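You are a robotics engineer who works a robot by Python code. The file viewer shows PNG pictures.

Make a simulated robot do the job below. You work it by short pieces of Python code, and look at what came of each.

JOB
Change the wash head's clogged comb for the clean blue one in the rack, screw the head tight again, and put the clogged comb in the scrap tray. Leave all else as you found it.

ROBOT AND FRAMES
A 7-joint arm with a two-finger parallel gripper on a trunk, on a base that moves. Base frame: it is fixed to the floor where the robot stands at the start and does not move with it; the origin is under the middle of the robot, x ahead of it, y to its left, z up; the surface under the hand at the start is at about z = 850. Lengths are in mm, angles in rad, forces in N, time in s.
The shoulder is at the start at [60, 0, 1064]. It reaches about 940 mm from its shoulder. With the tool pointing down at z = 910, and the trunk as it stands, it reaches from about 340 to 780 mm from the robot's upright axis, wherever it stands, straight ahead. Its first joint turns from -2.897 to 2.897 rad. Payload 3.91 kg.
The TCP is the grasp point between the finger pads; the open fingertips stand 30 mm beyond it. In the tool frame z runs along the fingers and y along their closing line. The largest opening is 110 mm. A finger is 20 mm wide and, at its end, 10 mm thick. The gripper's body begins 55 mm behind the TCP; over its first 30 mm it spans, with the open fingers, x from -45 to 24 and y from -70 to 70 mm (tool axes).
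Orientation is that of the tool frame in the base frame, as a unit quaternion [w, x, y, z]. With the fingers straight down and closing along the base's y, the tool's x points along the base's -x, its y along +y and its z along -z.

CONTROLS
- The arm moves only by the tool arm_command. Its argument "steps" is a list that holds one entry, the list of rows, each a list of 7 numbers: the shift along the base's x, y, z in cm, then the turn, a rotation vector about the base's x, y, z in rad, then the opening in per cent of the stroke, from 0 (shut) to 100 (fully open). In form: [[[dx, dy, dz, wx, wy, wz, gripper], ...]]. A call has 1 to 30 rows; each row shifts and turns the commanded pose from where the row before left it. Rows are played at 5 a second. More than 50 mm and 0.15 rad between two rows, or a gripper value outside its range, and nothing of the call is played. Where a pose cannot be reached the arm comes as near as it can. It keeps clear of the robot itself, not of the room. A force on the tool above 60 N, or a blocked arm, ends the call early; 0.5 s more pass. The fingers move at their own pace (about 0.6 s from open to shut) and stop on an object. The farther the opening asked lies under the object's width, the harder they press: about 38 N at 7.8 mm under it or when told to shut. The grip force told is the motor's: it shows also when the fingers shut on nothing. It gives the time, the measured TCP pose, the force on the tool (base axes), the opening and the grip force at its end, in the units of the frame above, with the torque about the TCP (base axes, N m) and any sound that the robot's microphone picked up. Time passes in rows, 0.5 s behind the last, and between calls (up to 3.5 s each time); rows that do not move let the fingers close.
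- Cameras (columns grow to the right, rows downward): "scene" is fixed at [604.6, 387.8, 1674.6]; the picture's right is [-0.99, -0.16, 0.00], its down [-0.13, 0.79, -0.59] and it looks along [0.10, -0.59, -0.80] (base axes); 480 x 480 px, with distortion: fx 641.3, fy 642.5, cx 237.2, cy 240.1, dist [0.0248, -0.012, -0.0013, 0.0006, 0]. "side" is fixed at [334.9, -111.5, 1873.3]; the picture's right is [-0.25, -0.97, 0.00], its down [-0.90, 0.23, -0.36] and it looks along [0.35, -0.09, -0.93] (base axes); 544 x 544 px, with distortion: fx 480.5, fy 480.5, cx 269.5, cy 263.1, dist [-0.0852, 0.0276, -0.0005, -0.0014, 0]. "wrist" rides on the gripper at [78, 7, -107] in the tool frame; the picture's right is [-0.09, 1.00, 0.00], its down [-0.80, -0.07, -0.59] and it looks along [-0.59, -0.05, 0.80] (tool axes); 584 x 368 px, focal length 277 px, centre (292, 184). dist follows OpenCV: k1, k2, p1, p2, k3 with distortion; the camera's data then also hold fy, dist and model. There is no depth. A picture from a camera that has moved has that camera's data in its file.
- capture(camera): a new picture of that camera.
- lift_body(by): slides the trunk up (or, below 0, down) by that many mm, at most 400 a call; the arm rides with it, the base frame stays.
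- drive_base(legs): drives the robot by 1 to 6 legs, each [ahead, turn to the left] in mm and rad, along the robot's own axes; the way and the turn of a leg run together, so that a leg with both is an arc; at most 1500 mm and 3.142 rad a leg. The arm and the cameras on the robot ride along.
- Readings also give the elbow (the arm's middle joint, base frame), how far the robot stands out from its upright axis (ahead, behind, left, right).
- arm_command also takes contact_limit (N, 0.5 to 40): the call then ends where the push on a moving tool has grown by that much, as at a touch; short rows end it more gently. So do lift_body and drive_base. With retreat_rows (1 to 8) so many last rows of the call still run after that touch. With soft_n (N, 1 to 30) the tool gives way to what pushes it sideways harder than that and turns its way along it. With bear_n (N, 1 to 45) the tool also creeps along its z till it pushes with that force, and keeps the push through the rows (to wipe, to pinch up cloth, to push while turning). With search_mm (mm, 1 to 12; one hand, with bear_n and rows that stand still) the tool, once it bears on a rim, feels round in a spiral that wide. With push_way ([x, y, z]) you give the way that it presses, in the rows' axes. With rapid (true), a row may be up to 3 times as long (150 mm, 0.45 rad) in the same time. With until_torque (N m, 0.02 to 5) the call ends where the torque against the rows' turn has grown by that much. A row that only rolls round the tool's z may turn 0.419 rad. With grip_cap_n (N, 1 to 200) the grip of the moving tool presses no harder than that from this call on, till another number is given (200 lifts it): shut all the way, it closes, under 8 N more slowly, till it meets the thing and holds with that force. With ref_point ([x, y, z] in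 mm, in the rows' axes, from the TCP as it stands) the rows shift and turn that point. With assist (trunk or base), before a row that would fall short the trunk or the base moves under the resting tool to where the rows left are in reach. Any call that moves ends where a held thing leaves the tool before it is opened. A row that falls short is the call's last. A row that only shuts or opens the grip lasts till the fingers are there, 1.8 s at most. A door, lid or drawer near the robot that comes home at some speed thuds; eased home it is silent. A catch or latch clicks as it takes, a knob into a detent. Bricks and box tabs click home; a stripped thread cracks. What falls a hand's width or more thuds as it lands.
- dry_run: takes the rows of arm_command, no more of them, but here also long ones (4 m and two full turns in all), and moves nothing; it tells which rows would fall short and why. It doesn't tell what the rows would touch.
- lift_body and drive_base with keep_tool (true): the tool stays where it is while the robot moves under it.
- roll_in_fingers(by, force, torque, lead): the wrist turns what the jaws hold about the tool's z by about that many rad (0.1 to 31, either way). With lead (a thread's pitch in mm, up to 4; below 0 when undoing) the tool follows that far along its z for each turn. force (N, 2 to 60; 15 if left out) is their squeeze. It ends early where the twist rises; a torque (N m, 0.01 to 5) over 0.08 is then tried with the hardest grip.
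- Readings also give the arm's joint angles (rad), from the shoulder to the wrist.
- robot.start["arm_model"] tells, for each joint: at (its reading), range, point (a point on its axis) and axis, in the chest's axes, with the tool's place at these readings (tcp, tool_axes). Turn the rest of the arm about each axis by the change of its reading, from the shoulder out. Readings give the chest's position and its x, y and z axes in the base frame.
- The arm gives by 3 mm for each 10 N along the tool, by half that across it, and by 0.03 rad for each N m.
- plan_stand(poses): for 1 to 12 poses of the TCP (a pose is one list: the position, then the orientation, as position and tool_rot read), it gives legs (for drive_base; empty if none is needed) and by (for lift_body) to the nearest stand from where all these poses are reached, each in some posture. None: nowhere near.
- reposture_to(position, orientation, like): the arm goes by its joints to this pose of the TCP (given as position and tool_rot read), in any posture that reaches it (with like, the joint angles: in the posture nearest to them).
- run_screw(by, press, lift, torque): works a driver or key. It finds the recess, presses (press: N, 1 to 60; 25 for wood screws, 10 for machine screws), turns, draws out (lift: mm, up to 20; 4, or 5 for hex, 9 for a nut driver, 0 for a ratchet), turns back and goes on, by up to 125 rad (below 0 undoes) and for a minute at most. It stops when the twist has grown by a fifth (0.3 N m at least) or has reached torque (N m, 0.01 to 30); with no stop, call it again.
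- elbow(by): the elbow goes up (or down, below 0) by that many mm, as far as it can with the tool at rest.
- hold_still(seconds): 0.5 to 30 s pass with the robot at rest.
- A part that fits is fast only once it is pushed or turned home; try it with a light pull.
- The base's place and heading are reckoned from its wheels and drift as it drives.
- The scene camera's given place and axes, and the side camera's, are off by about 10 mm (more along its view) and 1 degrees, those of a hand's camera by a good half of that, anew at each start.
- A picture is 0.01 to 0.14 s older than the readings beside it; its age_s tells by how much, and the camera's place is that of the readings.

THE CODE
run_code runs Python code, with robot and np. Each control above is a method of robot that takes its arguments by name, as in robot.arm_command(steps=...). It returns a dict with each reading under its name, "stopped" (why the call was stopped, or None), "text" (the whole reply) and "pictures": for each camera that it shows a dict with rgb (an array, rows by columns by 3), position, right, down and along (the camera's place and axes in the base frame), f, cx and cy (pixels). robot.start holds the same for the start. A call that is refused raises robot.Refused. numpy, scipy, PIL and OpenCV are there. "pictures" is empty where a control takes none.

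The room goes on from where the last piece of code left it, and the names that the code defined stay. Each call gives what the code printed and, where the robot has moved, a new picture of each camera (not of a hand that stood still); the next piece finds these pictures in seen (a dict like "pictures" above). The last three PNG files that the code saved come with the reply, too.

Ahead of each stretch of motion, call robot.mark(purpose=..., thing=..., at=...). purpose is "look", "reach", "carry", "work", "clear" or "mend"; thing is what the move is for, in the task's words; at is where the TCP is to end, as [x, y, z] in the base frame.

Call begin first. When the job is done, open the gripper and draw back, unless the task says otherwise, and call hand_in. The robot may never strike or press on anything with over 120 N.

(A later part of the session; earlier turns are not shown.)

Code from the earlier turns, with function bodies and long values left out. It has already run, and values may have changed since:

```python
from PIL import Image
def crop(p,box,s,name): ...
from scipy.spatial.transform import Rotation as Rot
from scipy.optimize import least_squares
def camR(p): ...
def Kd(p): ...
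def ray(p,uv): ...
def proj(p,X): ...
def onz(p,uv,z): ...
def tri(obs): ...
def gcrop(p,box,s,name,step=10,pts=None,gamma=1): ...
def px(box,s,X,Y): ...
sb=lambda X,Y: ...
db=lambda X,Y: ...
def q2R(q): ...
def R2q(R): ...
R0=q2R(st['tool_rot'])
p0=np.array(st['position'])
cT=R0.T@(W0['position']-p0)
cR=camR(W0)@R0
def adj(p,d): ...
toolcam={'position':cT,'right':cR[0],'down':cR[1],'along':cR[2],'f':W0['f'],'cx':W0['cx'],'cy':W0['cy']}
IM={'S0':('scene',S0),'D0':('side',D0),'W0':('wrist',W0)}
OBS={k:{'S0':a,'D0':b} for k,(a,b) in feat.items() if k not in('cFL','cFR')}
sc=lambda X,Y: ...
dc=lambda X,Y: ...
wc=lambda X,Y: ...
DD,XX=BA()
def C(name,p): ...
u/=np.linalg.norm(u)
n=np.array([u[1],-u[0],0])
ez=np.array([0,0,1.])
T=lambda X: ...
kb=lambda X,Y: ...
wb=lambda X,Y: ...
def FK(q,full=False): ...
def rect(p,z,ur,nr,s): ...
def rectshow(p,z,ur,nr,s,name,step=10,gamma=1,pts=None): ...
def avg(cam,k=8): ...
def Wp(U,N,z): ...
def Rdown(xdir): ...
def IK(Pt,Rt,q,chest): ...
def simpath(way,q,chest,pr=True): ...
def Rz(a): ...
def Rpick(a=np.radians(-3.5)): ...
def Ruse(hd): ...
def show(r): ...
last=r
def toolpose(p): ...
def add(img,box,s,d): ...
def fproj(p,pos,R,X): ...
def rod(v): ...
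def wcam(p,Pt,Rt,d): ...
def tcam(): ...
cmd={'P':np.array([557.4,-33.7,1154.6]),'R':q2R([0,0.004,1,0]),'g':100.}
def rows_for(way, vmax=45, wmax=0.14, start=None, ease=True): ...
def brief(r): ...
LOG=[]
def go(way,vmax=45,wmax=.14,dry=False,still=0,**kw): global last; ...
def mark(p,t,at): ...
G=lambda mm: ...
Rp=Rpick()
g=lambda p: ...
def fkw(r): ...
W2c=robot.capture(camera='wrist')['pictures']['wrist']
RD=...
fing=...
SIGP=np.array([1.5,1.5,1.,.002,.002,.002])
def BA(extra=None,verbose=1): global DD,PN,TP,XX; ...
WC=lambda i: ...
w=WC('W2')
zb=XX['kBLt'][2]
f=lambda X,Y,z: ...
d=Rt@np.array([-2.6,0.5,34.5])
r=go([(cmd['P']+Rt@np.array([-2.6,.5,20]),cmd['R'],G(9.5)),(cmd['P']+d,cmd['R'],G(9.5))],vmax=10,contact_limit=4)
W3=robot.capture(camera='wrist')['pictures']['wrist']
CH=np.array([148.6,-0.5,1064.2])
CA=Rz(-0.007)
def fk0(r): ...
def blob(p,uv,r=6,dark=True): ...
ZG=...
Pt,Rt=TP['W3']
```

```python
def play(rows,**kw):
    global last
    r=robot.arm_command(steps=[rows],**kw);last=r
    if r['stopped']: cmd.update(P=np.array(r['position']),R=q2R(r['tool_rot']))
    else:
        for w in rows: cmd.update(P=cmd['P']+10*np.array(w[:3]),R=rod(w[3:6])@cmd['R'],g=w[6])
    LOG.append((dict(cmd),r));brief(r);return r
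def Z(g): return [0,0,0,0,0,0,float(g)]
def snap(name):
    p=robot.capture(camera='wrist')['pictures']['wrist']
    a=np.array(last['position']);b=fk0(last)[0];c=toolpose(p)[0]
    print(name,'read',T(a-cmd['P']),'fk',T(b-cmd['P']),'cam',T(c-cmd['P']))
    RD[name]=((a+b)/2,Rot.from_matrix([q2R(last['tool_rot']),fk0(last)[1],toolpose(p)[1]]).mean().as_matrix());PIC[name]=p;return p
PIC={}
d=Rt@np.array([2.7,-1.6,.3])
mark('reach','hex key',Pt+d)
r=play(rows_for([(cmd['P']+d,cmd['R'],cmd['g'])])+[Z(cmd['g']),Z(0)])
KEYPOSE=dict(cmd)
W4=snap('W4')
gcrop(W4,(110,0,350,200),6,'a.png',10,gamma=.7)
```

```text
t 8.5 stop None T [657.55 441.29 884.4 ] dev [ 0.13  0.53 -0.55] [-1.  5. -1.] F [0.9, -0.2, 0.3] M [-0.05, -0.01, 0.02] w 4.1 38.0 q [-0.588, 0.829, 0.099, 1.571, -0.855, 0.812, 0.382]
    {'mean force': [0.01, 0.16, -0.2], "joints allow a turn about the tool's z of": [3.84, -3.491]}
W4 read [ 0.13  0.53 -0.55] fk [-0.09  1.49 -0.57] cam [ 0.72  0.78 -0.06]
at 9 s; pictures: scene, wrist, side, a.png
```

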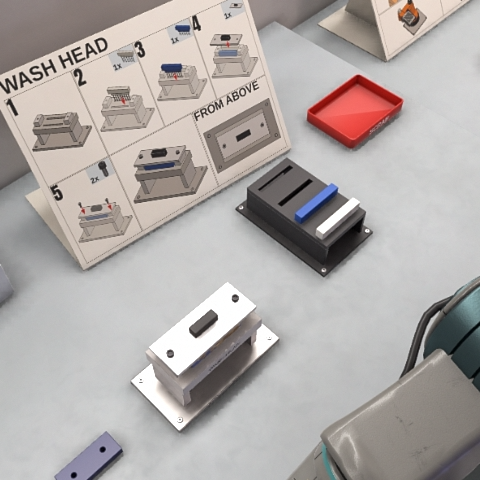

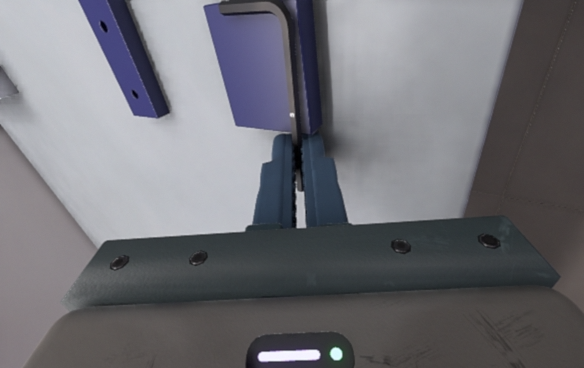

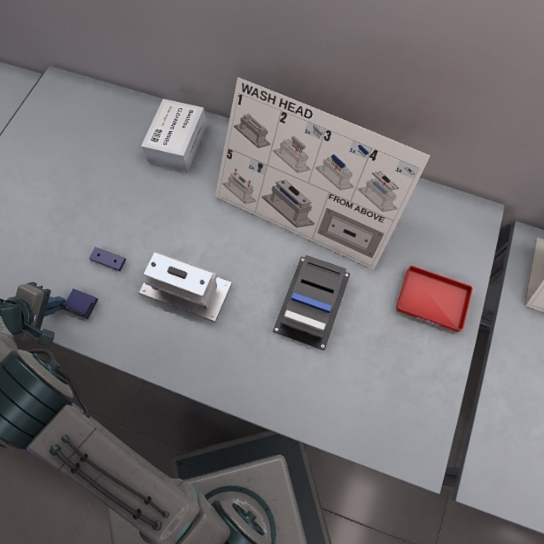

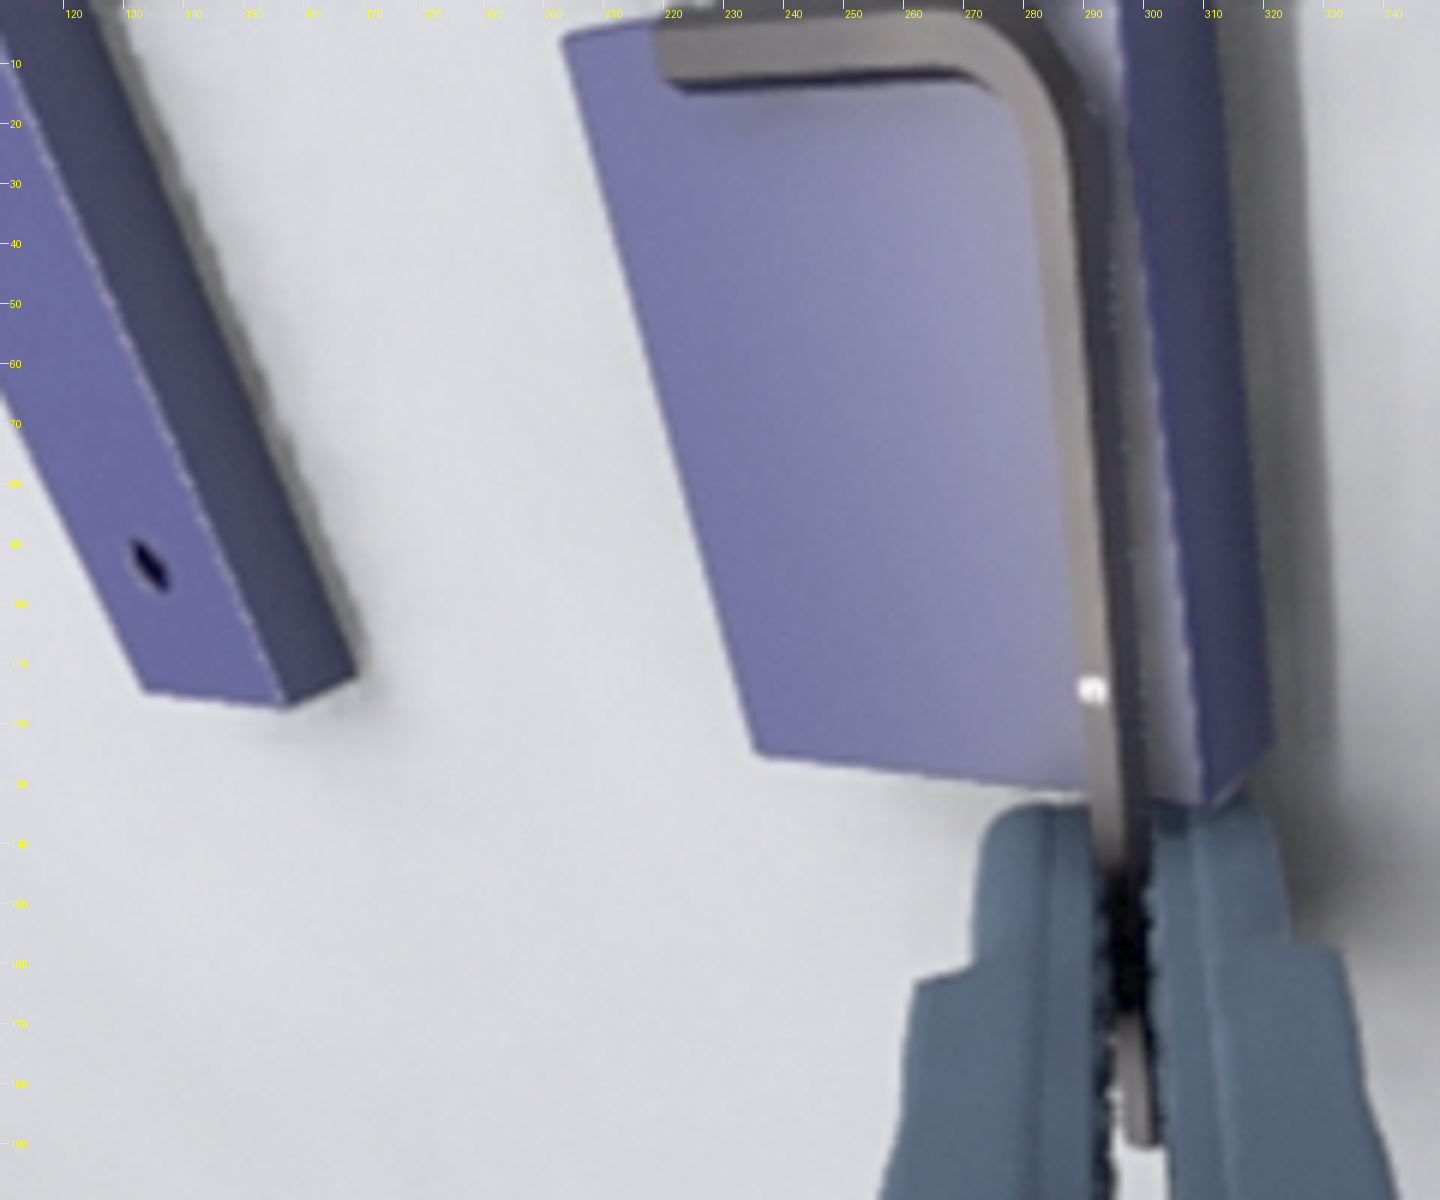

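```python
IM['W4']=('wrist',W4)
add('W4',(110,0),6,{'holeL':(151,566),'kFLb':(1273,745),'kBLt':(755,753),'hBLt':(143,691),'hFLt':(288,711),'hFLb':(358,676),'kBRt':(561,36)})
OBS['holeR']['W4']=blob(W4,(103,26),8);OBS.pop('kBRb')
BA(verbose=0)
Pt,Rt=TP['W4'];print('up in tool',Rt.T@ez)
for k in('kEnd','kSpot','kTip','kBLt','kFLt'):print(k,Rt.T@(XX[k]-Pt))
w=WC('W4');zb=XX['kBLt'][2]
for nm,xy,z in [('c1',(653,32),4),('c2',(662,80),4),('v',(685,95),2),('spot',(1093,689),4.3),('in1',(950,66),4)]:
    print(nm,Rt.T@(onz(w,px((110,0),6,*xy),zb+z)-Pt))
tipT=np.array([68.5,-28.5,39.5])
def usepose(s,hd,dz=0): R_=Ruse(np.radians(hd));return np.array(s)+dz*ez-R_@tipT,R_
Pm=Wp(600,520,1010);Rm=Rdown(Rz(np.radians(-140))[:,0])
for h0 in (50,70):
    way=[(cmd['P']+30*ez,cmd['R']),(Pm,Rm)]+[usepose(XX[s],h,10) for s in('screwL','screwR') for h in(h0,h0+30,h0+60)]
    simpath(way,last['joint angles'],CH);print()
```

```text
cost 39.75768906760427 fw -0.7254406495196812 [ 0.08 -0.26 -0.1   0.35 -0.07  0.12  0.11 -0.24  0.3  -0.09 -0.39  0.1 ]
scene [-3.85  2.05 20.08] [-0.63 -0.08 -0.04]
side [ 2.53  3.34 -9.72] [-0.51  0.04 -0.96]
wrist [-2.96  1.7  -1.21] [ 0.2   0.08 -0.13]
W0 [-0.34  2.08 -0.01] [ 0.78 -0.37 -2.49]
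W1 [0.65 0.75 0.26] [-0.97  0.1   0.35]
W2 [ 0.48 -1.22  0.43] [ 0.27 -0.18  0.51]
W3 [-0.85 -0.02 -0.43] [ 0.5   0.29 -0.32]
W4 [-0.06 -0.05 -0.2 ] [-0.29  0.18 -0.68]
up in tool [ 0.   -0.5  -0.87]
kEnd [-24.01  -0.42  20.73]
kSpot [23.7  -1.76 20.01]
kTip [ 68.96 -29.84  38.13]
kBLt [  9.6  -36.74  46.15]
kFLt [12.44  7.39 20.65]
c1 [ 70.66 -29.94  37.91]
c2 [ 67.61 -30.02  37.95]
v [ 66.38 -28.88  39.59]
spot [23.76 -1.35 20.87]
in1 [67.52 -7.22 24.81]
[-0.57  0.77  0.12  1.57 -0.83  0.85  0.34] err 0.000 m6 0.81 elb [ 394.  274. 1310.] wr [ 664.  338. 1092.]
[-0.07  0.7   0.41  1.38 -0.29  1.13 -0.18] err 0.000 m6 0.85 elb [ 304.  370. 1333.] wr [ 600.  520. 1215.]
[ 1.01  0.83  0.94  1.87  0.87  0.45 -0.46] err 0.000 m6 0.45 elb [  36.  455. 1304.] wr [ 260.  642. 1107.]
[ 0.75  0.96  0.76  1.44  0.52  1.04 -0.35] err 0.000 m6 0.48 elb [ 106.  497. 1260.] wr [ 313.  737. 1107.]
[ 0.49  1.16  0.74  0.94  0.29  1.6  -0.39] err 0.000 m6 1.06 elb [ 194.  523. 1190.] wr [ 407.  791. 1107.]
[ 1.22  0.76  0.88  1.94  0.85  0.65 -0.55] err 0.000 m6 0.65 elb [ -14.  416. 1324.] wr [ 148.  642. 1107.]
[ 0.97  0.9   0.76  1.56  0.5   1.14 -0.46] err 0.000 m6 0.68 elb [  39.  475. 1279.] wr [ 202.  736. 1107.]
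[ 0.73  1.06  0.76  1.2   0.26  1.6  -0.51] err 0.000 m6 1.16 elb [ 109.  516. 1226.] wr [ 295.  791. 1107.]

[-0.57  0.77  0.12  1.57 -0.83  0.85  0.34] err 0.000 m6 0.81 elb [ 394.  274. 1310.] wr [ 664.  338. 1092.]
[-0.07  0.7   0.41  1.38 -0.29  1.13 -0.18] err 0.000 m6 0.85 elb [ 304.  370. 1333.] wr [ 600.  520. 1215.]
[ 0.8   0.88  0.75  1.59  0.66  0.87 -0.39] err 0.000 m6 0.87 elb [  89.  480. 1285.] wr [ 290.  708. 1107.]
[ 0.56  1.08  0.7   1.11  0.4   1.41 -0.38] err 0.000 m6 0.89 elb [ 165.  517. 1218.] wr [ 373.  779. 1107.]
[ 0.26  1.31  0.7   0.53  0.2   2.01 -0.49] err 0.000 m6 1.44 elb [ 274.  513. 1133.] wr [ 479.  798. 1107.]
[ 1.01  0.82  0.72  1.69  0.65  1.01 -0.51] err 0.000 m6 1.01 elb [  31.  455. 1302.] wr [ 178.  708. 1107.]
[ 0.78  0.99  0.7   1.31  0.37  1.46 -0.51] err 0.000 m6 1.03 elb [  91.  504. 1248.] wr [ 261.  778. 1107.]
[ 0.56  1.13  0.72  1.01  0.15  1.87 -0.65] err 0.000 m6 1.48 elb [ 168.  523. 1202.] wr [ 367.  797. 1107.]
at 9 s; pictures: none, as the robot has not moved
```

```python
tipT=np.array([68.9,-29.0,39.6])
Pm=Wp(505,600,1008);Rm=Rdown(Rz(np.radians(-165))[:,0])
print(Rm.T@(XX['screwL']-Pm),proj(tcam(),Rm.T@(XX['screwL']-Pm)),proj(tcam(),Rm.T@(XX['screwR']-Pm)))
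def slerp(Ra,Rb,f): return rod(Rot.from_matrix(Rb@Ra.T).as_rotvec()*f)@Ra
way=[(cmd['P']+20*ez+2*u,cmd['R'],0,20),(Wp(645,460,975),slerp(Rp,Rm,.3),0),(Wp(600,505,1005),slerp(Rp,Rm,.55),0),(Pm,Rm,0)]
mark('carry','hex key to the left screw',usepose(XX['screwL'],55)[0])
go(way)
W5=snap('W5')
w=wcam(W5,*RD['W5'],DD['wrist'])
gcrop(W5,(150,0,584,230),3,'a.png',20,pts=proj(w,list(XX.values())),gamma=.8)
rectshow(w,950,(452,472),(580,600),30,'b.png',2,gamma=.5)
rectshow(w,950,(340,360),(580,600),30,'c.png',2,gamma=.5)
```

```text
[ 39.65 -19.2   57.83] [257.87  64.78] [  45.07 -149.86]
t 10.8 stop stopped in row 9: the held thing left the tool; the commanded pose is now the measured one T [ 505.58  603.46 1008.5 ] dev [0. 0. 0.] [0. 0. 0.] F [0.1, 0.7, -0.6] M [0.0, 0.0, 0.03] w 0.1 29.3 q [0.056, 0.644, 0.26, 1.436, -0.173, 1.084, -0.037]
    {"joints allow a turn about the tool's z of": [3.84, -3.491], 'stopped in row 9': 'the held thing left the tool; the commanded pose is now the measured one'}
W5 read [0. 0. 0.] fk [0.39 0.7  2.  ] cam [ 1.6  -0.42  1.45]
at 11 s; pictures: scene, wrist, side, a.png, b.png, c.png
```

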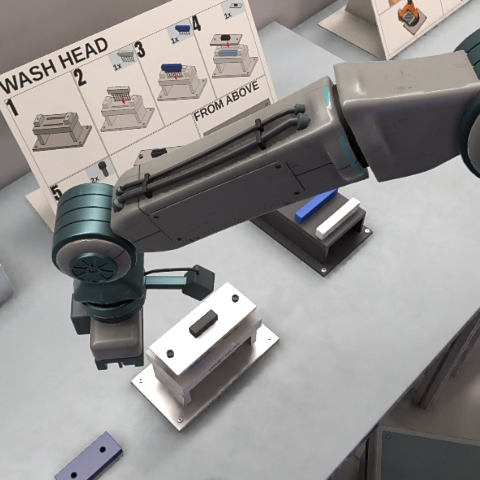

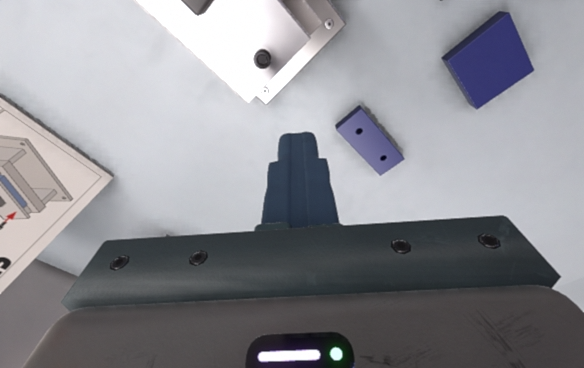

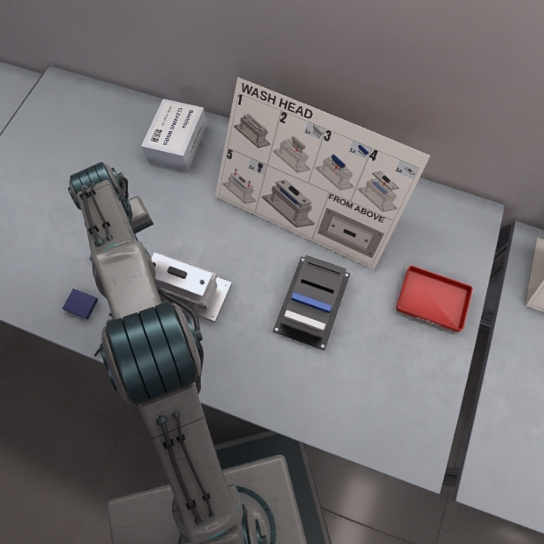

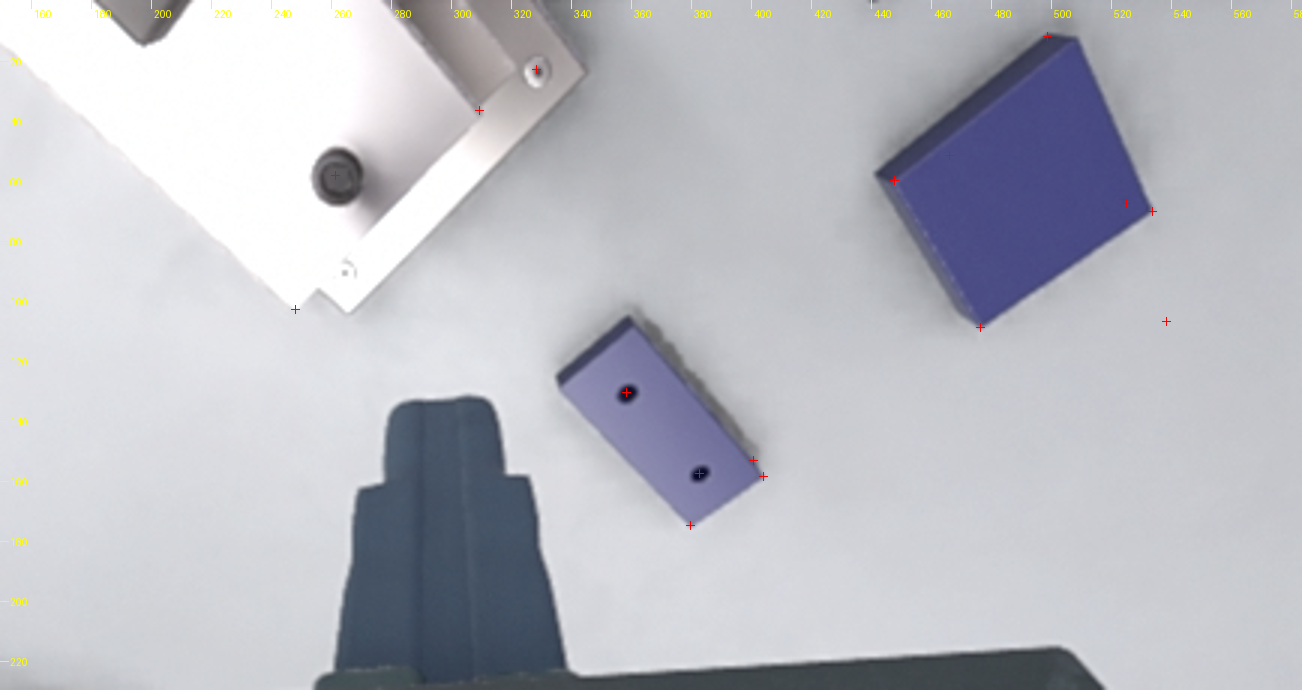

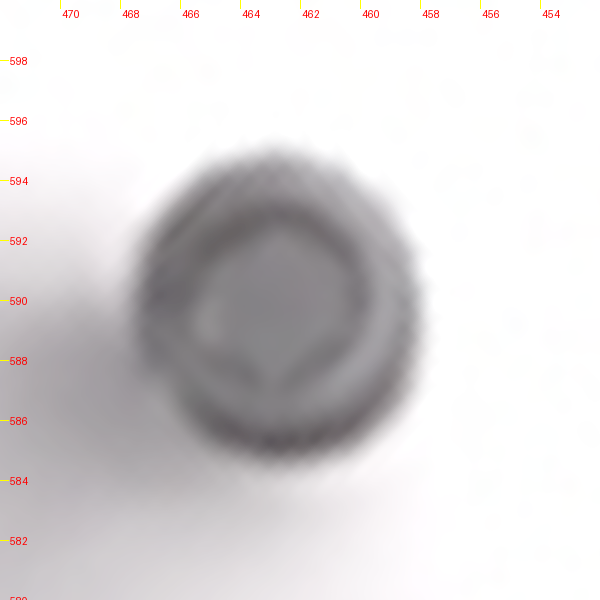

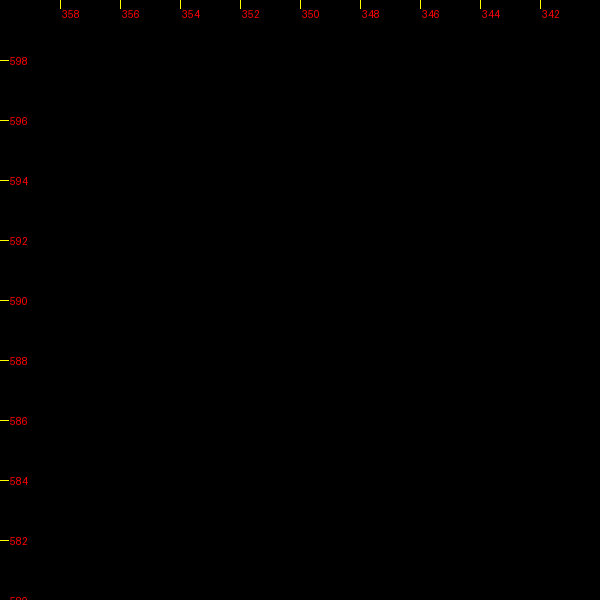

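```python
print(last['text']);cmd['g']=0
Wx=robot.capture(camera='wrist')['pictures']['wrist'];Sx=robot.capture(camera='scene')['pictures']['scene'];Dx=robot.capture(camera='side')['pictures']['side']
Image.fromarray(np.vstack([W5['rgb'][:260],Wx['rgb'][:260]])).resize((584*2+292,1300),Image.BICUBIC).save('a.png')
gcrop(Sx,(0,160,320,480),4,'b.png',20,gamma=.8)
gcrop(Dx,(0,60,300,360),4,'c.png',20,gamma=.8)
print(T(onz(w,(167,236),851)),T(onz(w,(440,0),851)))
```

```text
time_s: 10.8
position: [784.9, 60.9, 1008.5]
tool_rot: [0.0, -0.132, 0.991, 0.001]
ft_force: [0.1, 0.7, -0.6]
wrist_torque: [0.0, 0.0, 0.03]
gripper_width: 0.1
grasp_force: 29.3
joint angles: [0.056, 0.644, 0.26, 1.436, -0.173, 1.084, -0.037]
elbow: [467.6, -10.4, 1344.5]
joints allow a turn about the tool's z of: [3.84, -3.491]
trunk travel left (down, up): [-509.0, 101.0]
robot x, y, heading: [148.6, -1.0, -0.006]
stands out: [687.0, 250.0, 258.0, 258.0]
chest position: [149.0, 1.5, 1064.8]
chest axes: [[1.0, -0.0078, -0.0001], [0.0078, 1.0, -0.0003], [0.0001, 0.0003, 1.0]]
stopped in row 9: the held thing left the tool; the commanded pose is now the measured one
[532.65 878.53 851.  ] [542.29 476.35 851.  ]
at 11 s; pictures: a.png, b.png, c.png
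```

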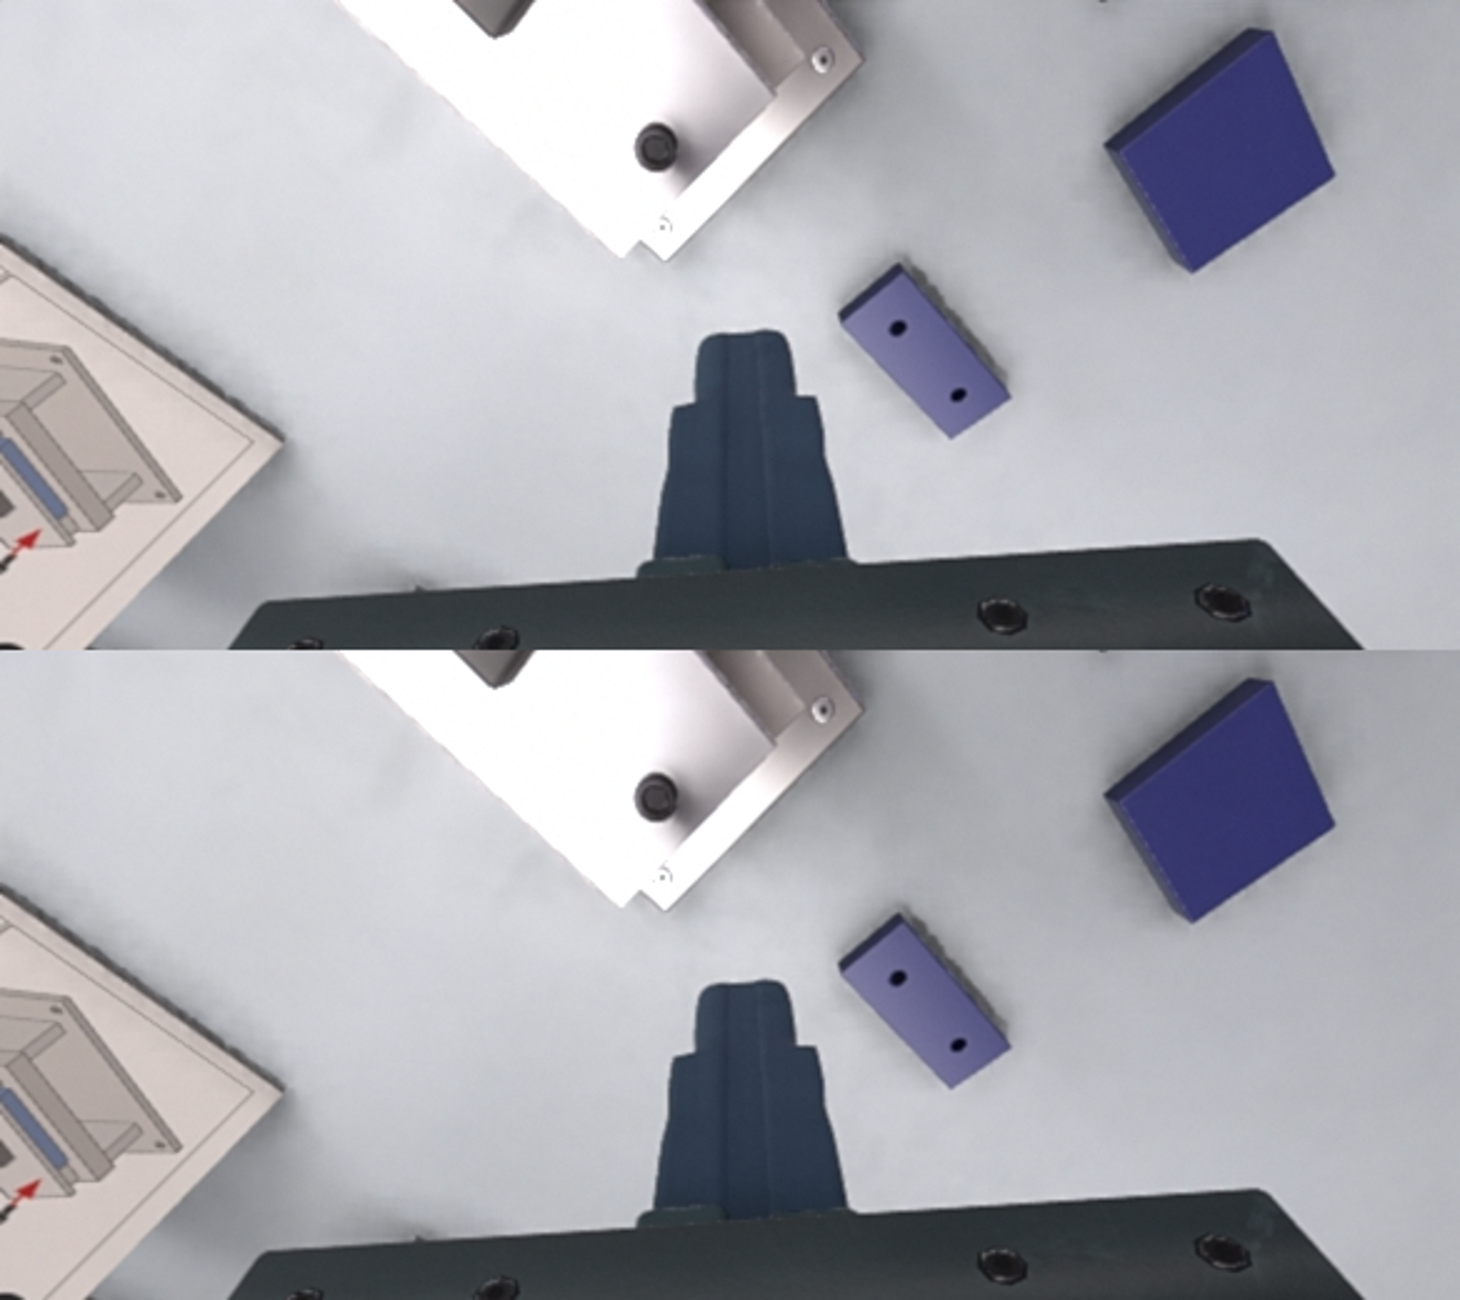

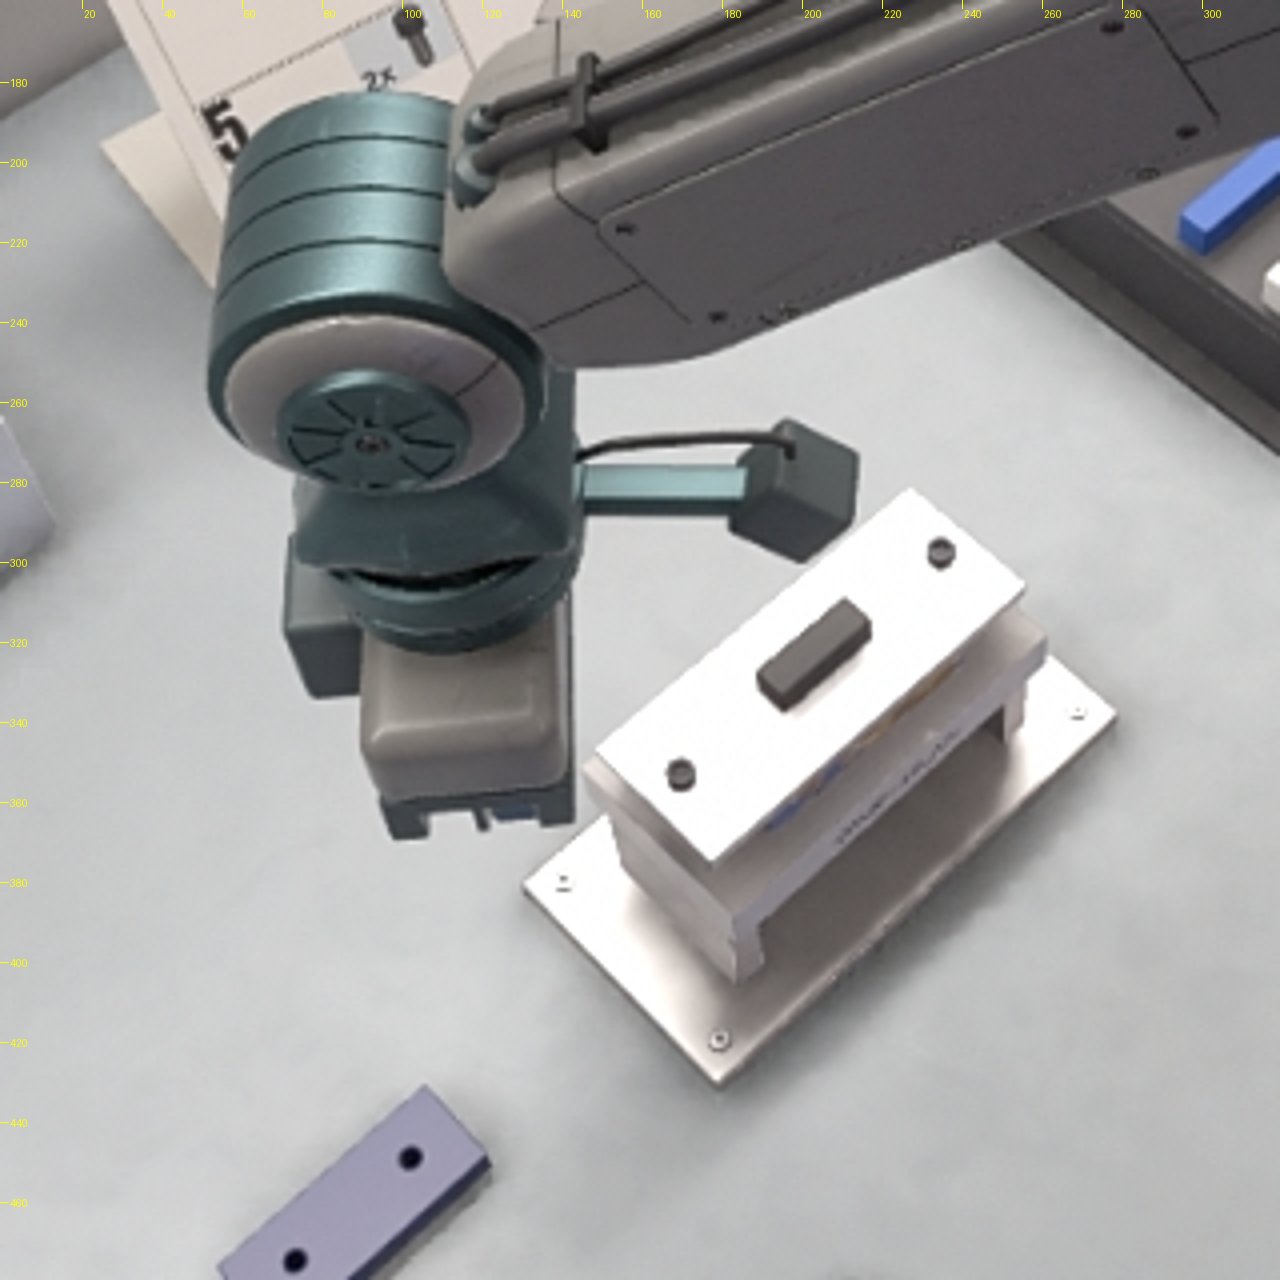

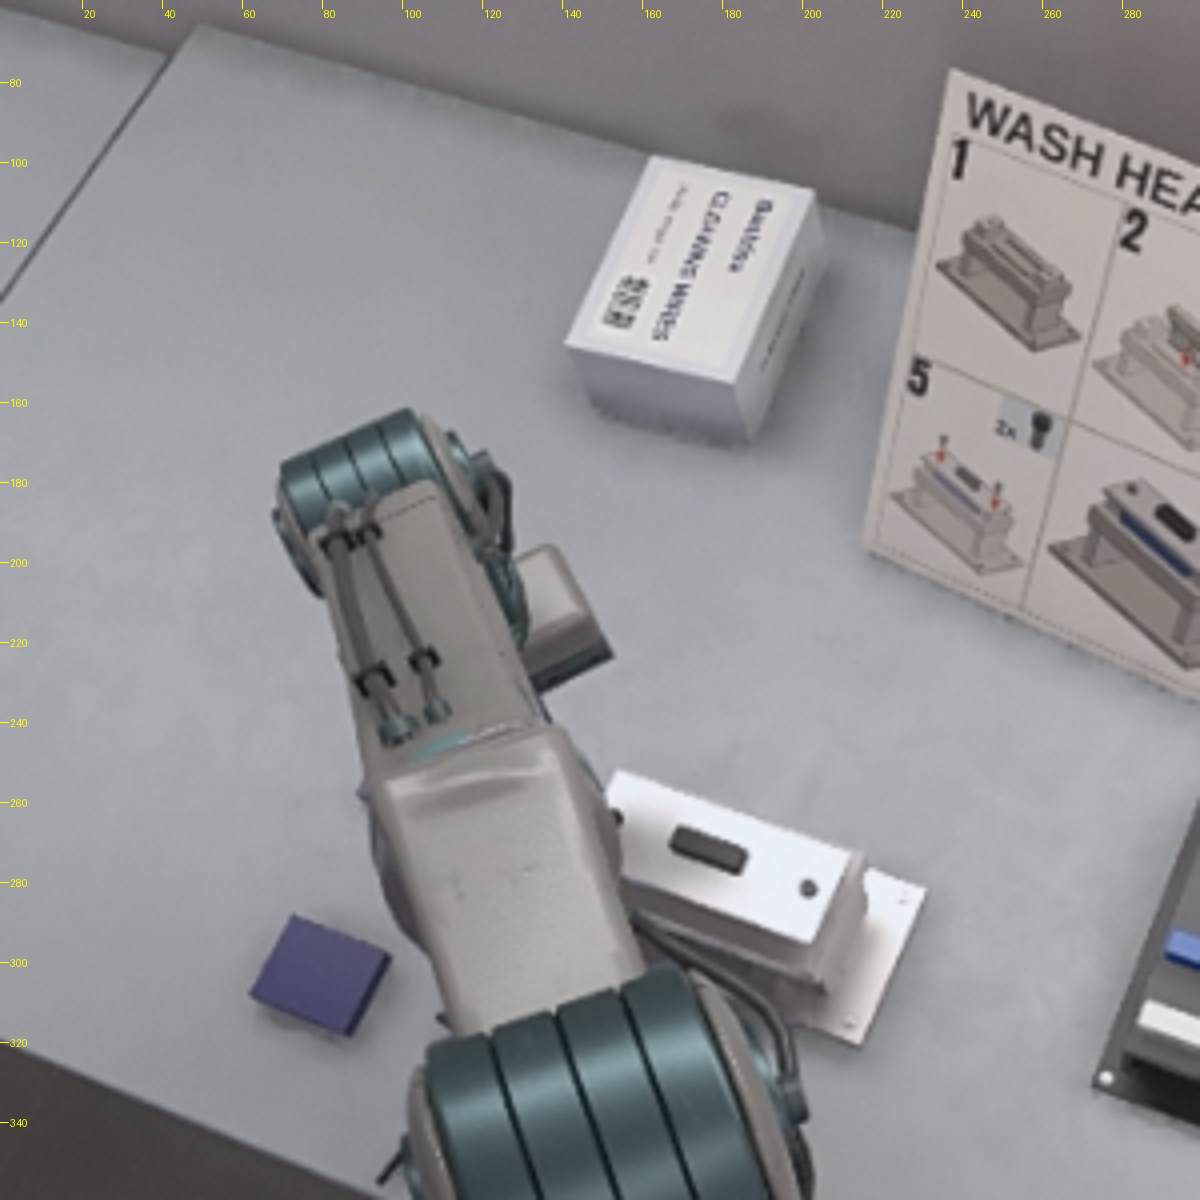

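```python
D_=C('side',Dx)
e1=onz(D_,px((0,60),4,379,1185),851);e2=onz(D_,px((0,60),4,402,1153),851);e3=onz(D_,px((0,60),4,438,1017),851)
print(T(e1),T(e2),T(e3),np.linalg.norm(e3-e1))
ch_=(e3-e1)/np.linalg.norm(e3-e1);kx=Rz(-np.arctan2(33,93))@ch_;print(np.degrees(np.arctan2(kx[1],kx[0])),np.degrees(np.arctan2(*(e2-e1)[[1,0]])))
Pk=e1+kx*52;Pk[2]=849+30
mark('mend','hex key, fallen on the table',Pk)
Rk=Rdown(kx)
go([(Wp(535,470,985),slerp(cmd['R'],Rk,.7),G(16)),(Pk+25*ez,Rk,G(16))],wmax=.149)
W6=snap('W6');w=wcam(W6,*RD['W6'],DD['wrist'])
gcrop(W6,(0,0,400,230),3.5,'a.png',20,pts=proj(w,list(XX.values())),gamma=.8)
rectshow(w,851,(490,600),(360,500),8,'b.png',10,gamma=.7)
```

```text
[529.63 376.77 851.  ] [525.85 397.05 851.  ] [542.4  473.05 851.  ] 97.11785505862974
-47.501196767252104 -46.05451591670187
t 14.2 stop None T [519.64 426.58 904.5 ] dev [ 0.8  -1.06  0.5 ] [-2. -4. -1.] F [0.6, -0.1, -0.9] M [0.02, -0.02, -0.03] w 14.0 0.0 q [0.124, 0.661, 0.663, 1.937, -0.599, 0.745, -1.426]
    {"joints allow a turn about the tool's z of": [5.76, -1.92]}
W6 read [ 0.8  -1.06  0.5 ] fk [ 1.19 -0.62  1.22] cam [ 1.1  -2.    0.99]
at 14 s; pictures: scene, wrist, side, a.png, b.png
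```

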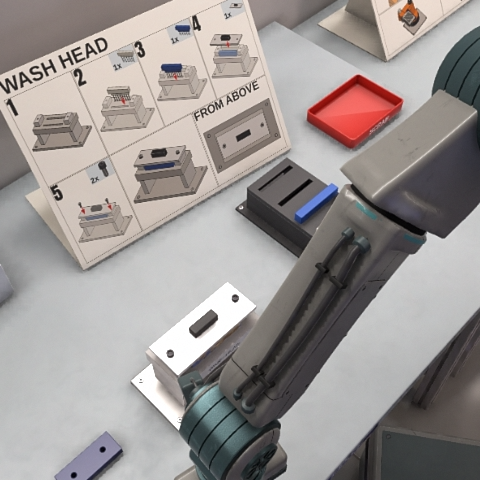

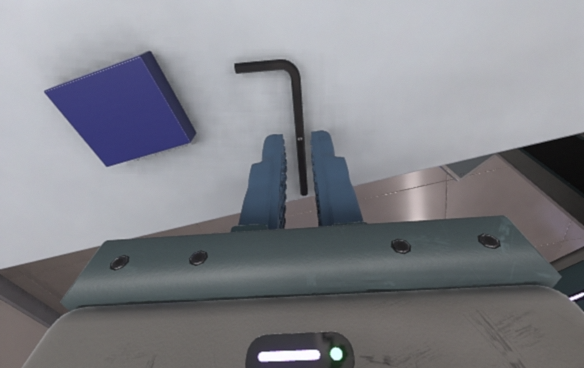

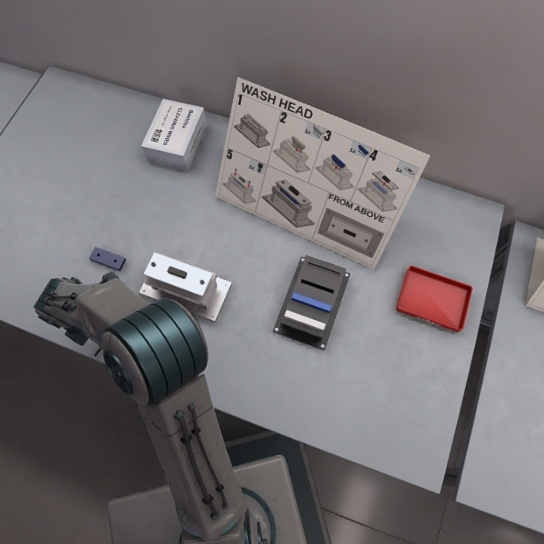

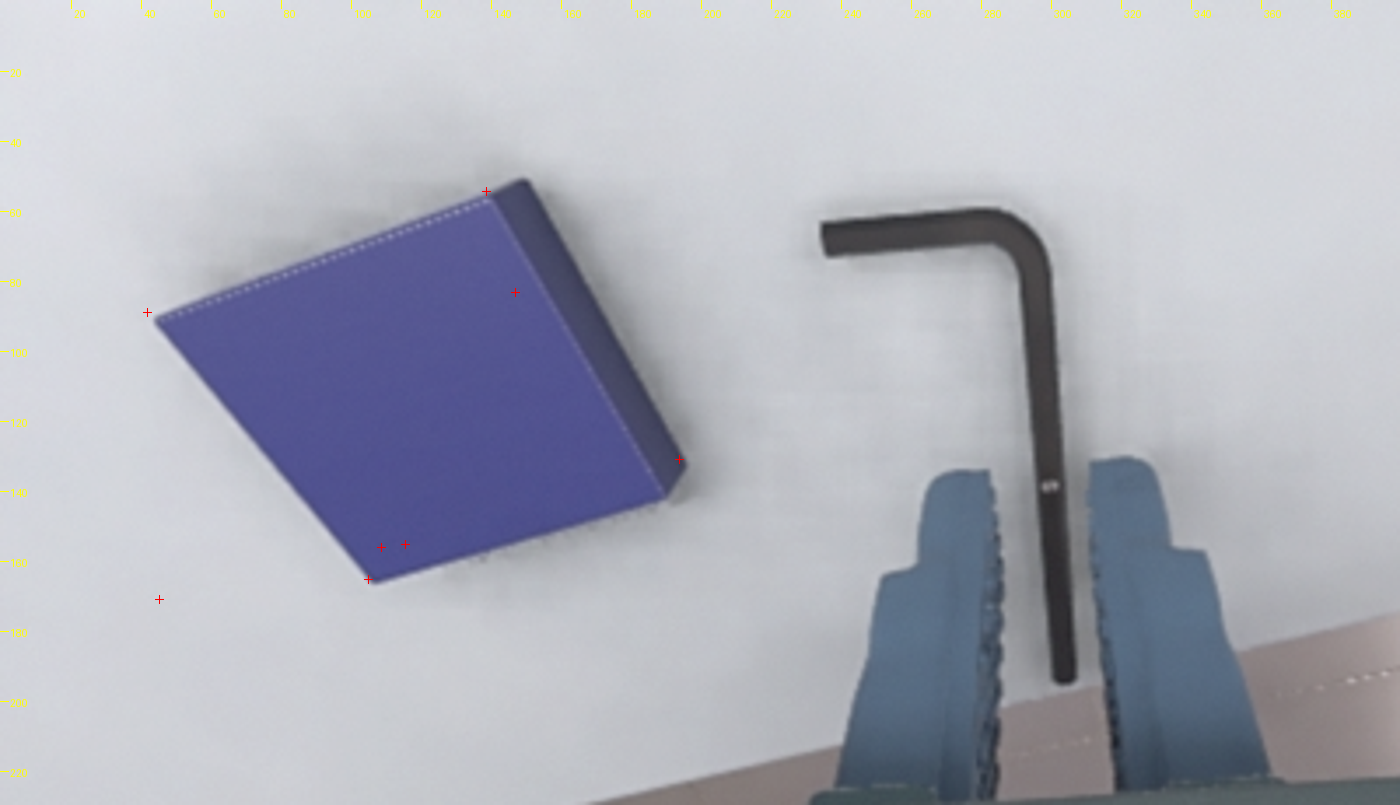

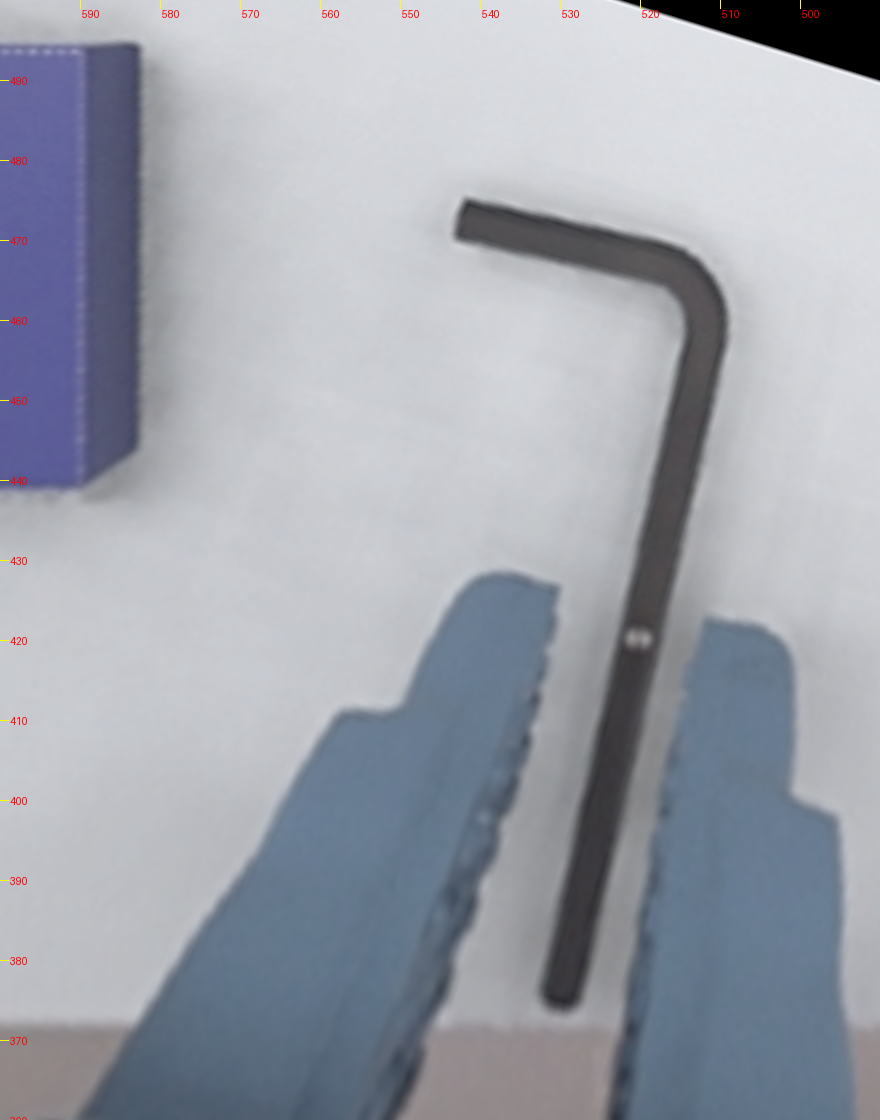

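```python
P1=cmd['P']-0.7*u
r=go([(P1-22*ez,cmd['R'],cmd['g'],5),(P1-28.5*ez,cmd['R'],cmd['g'],.7)],contact_limit=2)
W7=snap('W7')
gcrop(W7,(180,20,380,230),5,'a.png',10,gamma=.7)
```

```text
t 17.0 stop stopped in row 11: the force on the tool changed by as much as was asked; the commanded pose now lies on the row's line, as far along as the tool got T [519.23 426.01 879.  ] dev [0. 0. 0.] [0. 0. 0.] F [0.6, -1.2, -0.4] M [-0.01, 0.01, -0.01] w 14.0 0.1 q [0.098, 0.705, 0.627, 1.944, -0.635, 0.7, -1.398]
    {"joints allow a turn about the tool's z of": [5.76, -1.92], 'stopped in row 11': "the force on the tool changed by as much as was asked; the commanded pose now lies on the row's line, as far along as the tool got"}
W7 read [0. 0. 0.] fk [-0.18  0.22  1.22] cam [0.18 0.36 0.83]
at 17 s; pictures: scene, wrist, side, a.png
```

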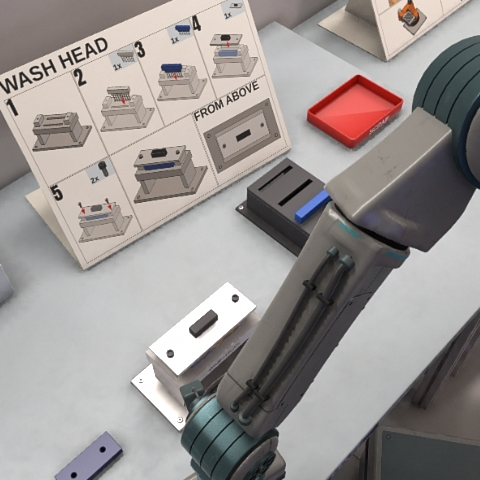

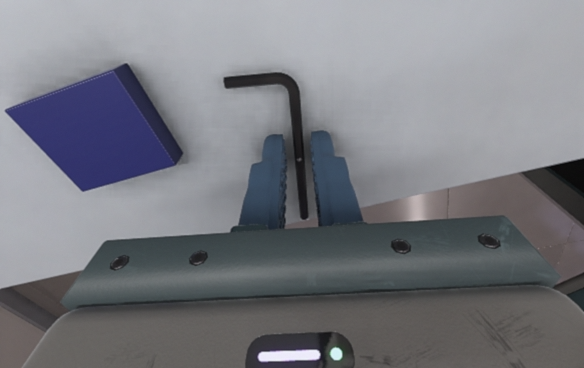

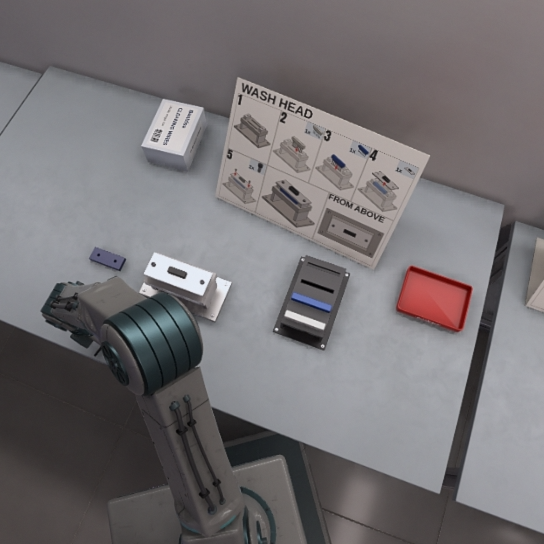

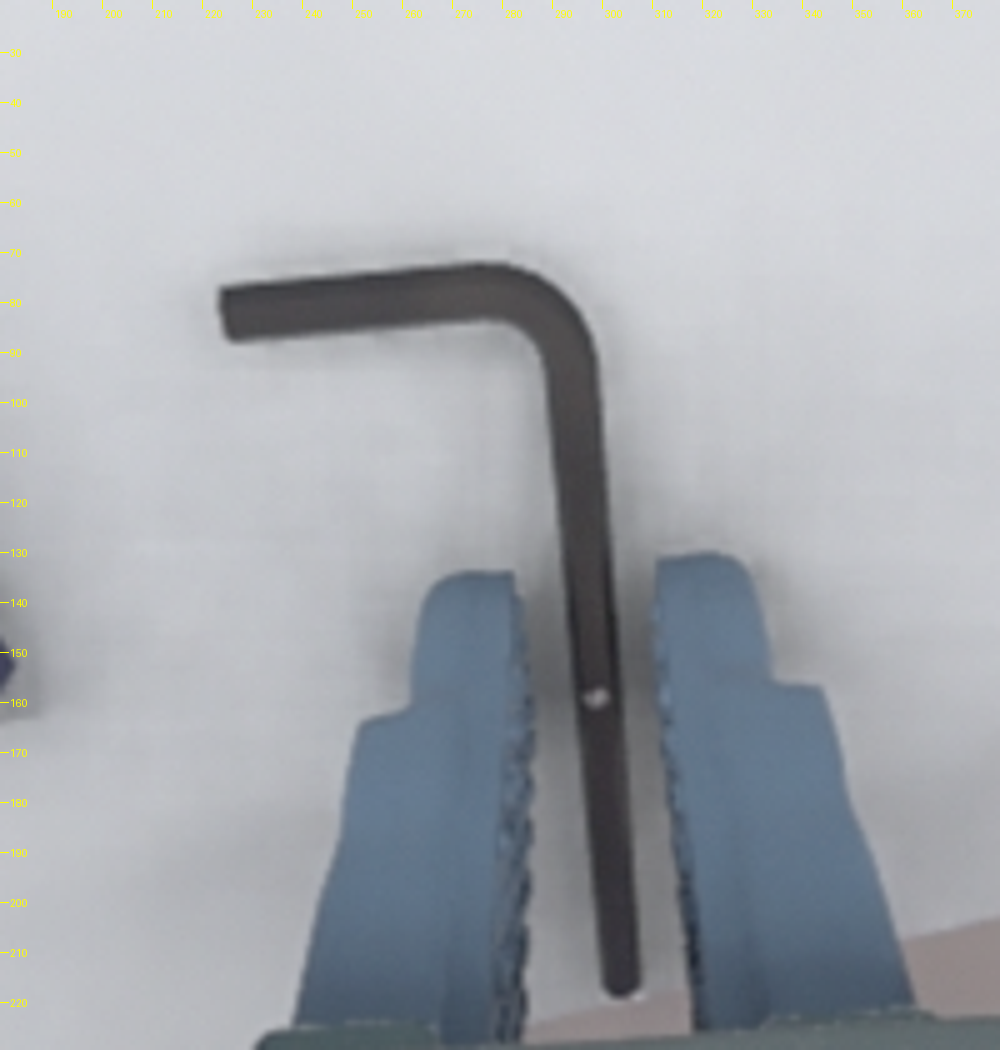

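```python
r=play([[0,0,-.03,0,0,0,cmd['g']],Z(0),Z(0)],grip_cap_n=16)
W8=snap('W8')
mark('mend','hex key back to its block',Wp(628,451,893))
r=go([(cmd['P']+5*ez+2*n,cmd['R'],0,2)])
W9=snap('W9')
Image.fromarray((255*(np.hstack([p['rgb'][40:230,200:360] for p in(W8,W9)])/255.)**.7).astype(np.uint8)).resize((1600,950),Image.BICUBIC).save('a.png')
```

```text
t 18.2 stop None T [519.37 426.03 878.9 ] dev [0.14 0.02 0.2 ] [ 2. -1.  0.] F [-1.4, -0.4, 3.5] M [0.03, -0.03, -0.01] w 5.1 16.3 q [0.099, 0.705, 0.627, 1.943, -0.635, 0.7, -1.398]
    {'mean force': [-0.11, -0.38, 2.93], "joints allow a turn about the tool's z of": [5.76, -1.92]}
W8 read [0.14 0.02 0.2 ] fk [-0.09  0.94  1.73] cam [0.36 0.39 1.09]
t 19.4 stop None T [519.17 428.51 884.  ] dev [-0.06  0.5   0.3 ] [ 2. -1.  0.] F [0.3, -0.1, 0.2] M [-0.02, -0.03, 0.02] w 5.1 16.1 q [0.108, 0.698, 0.634, 1.941, -0.627, 0.709, -1.41]
    {"joints allow a turn about the tool's z of": [5.934, -1.92]}
W9 read [-0.06  0.5   0.3 ] fk [-0.8   0.59  1.09] cam [-0.93  1.17  2.55]
at 19 s; pictures: scene, wrist, side, a.png
```

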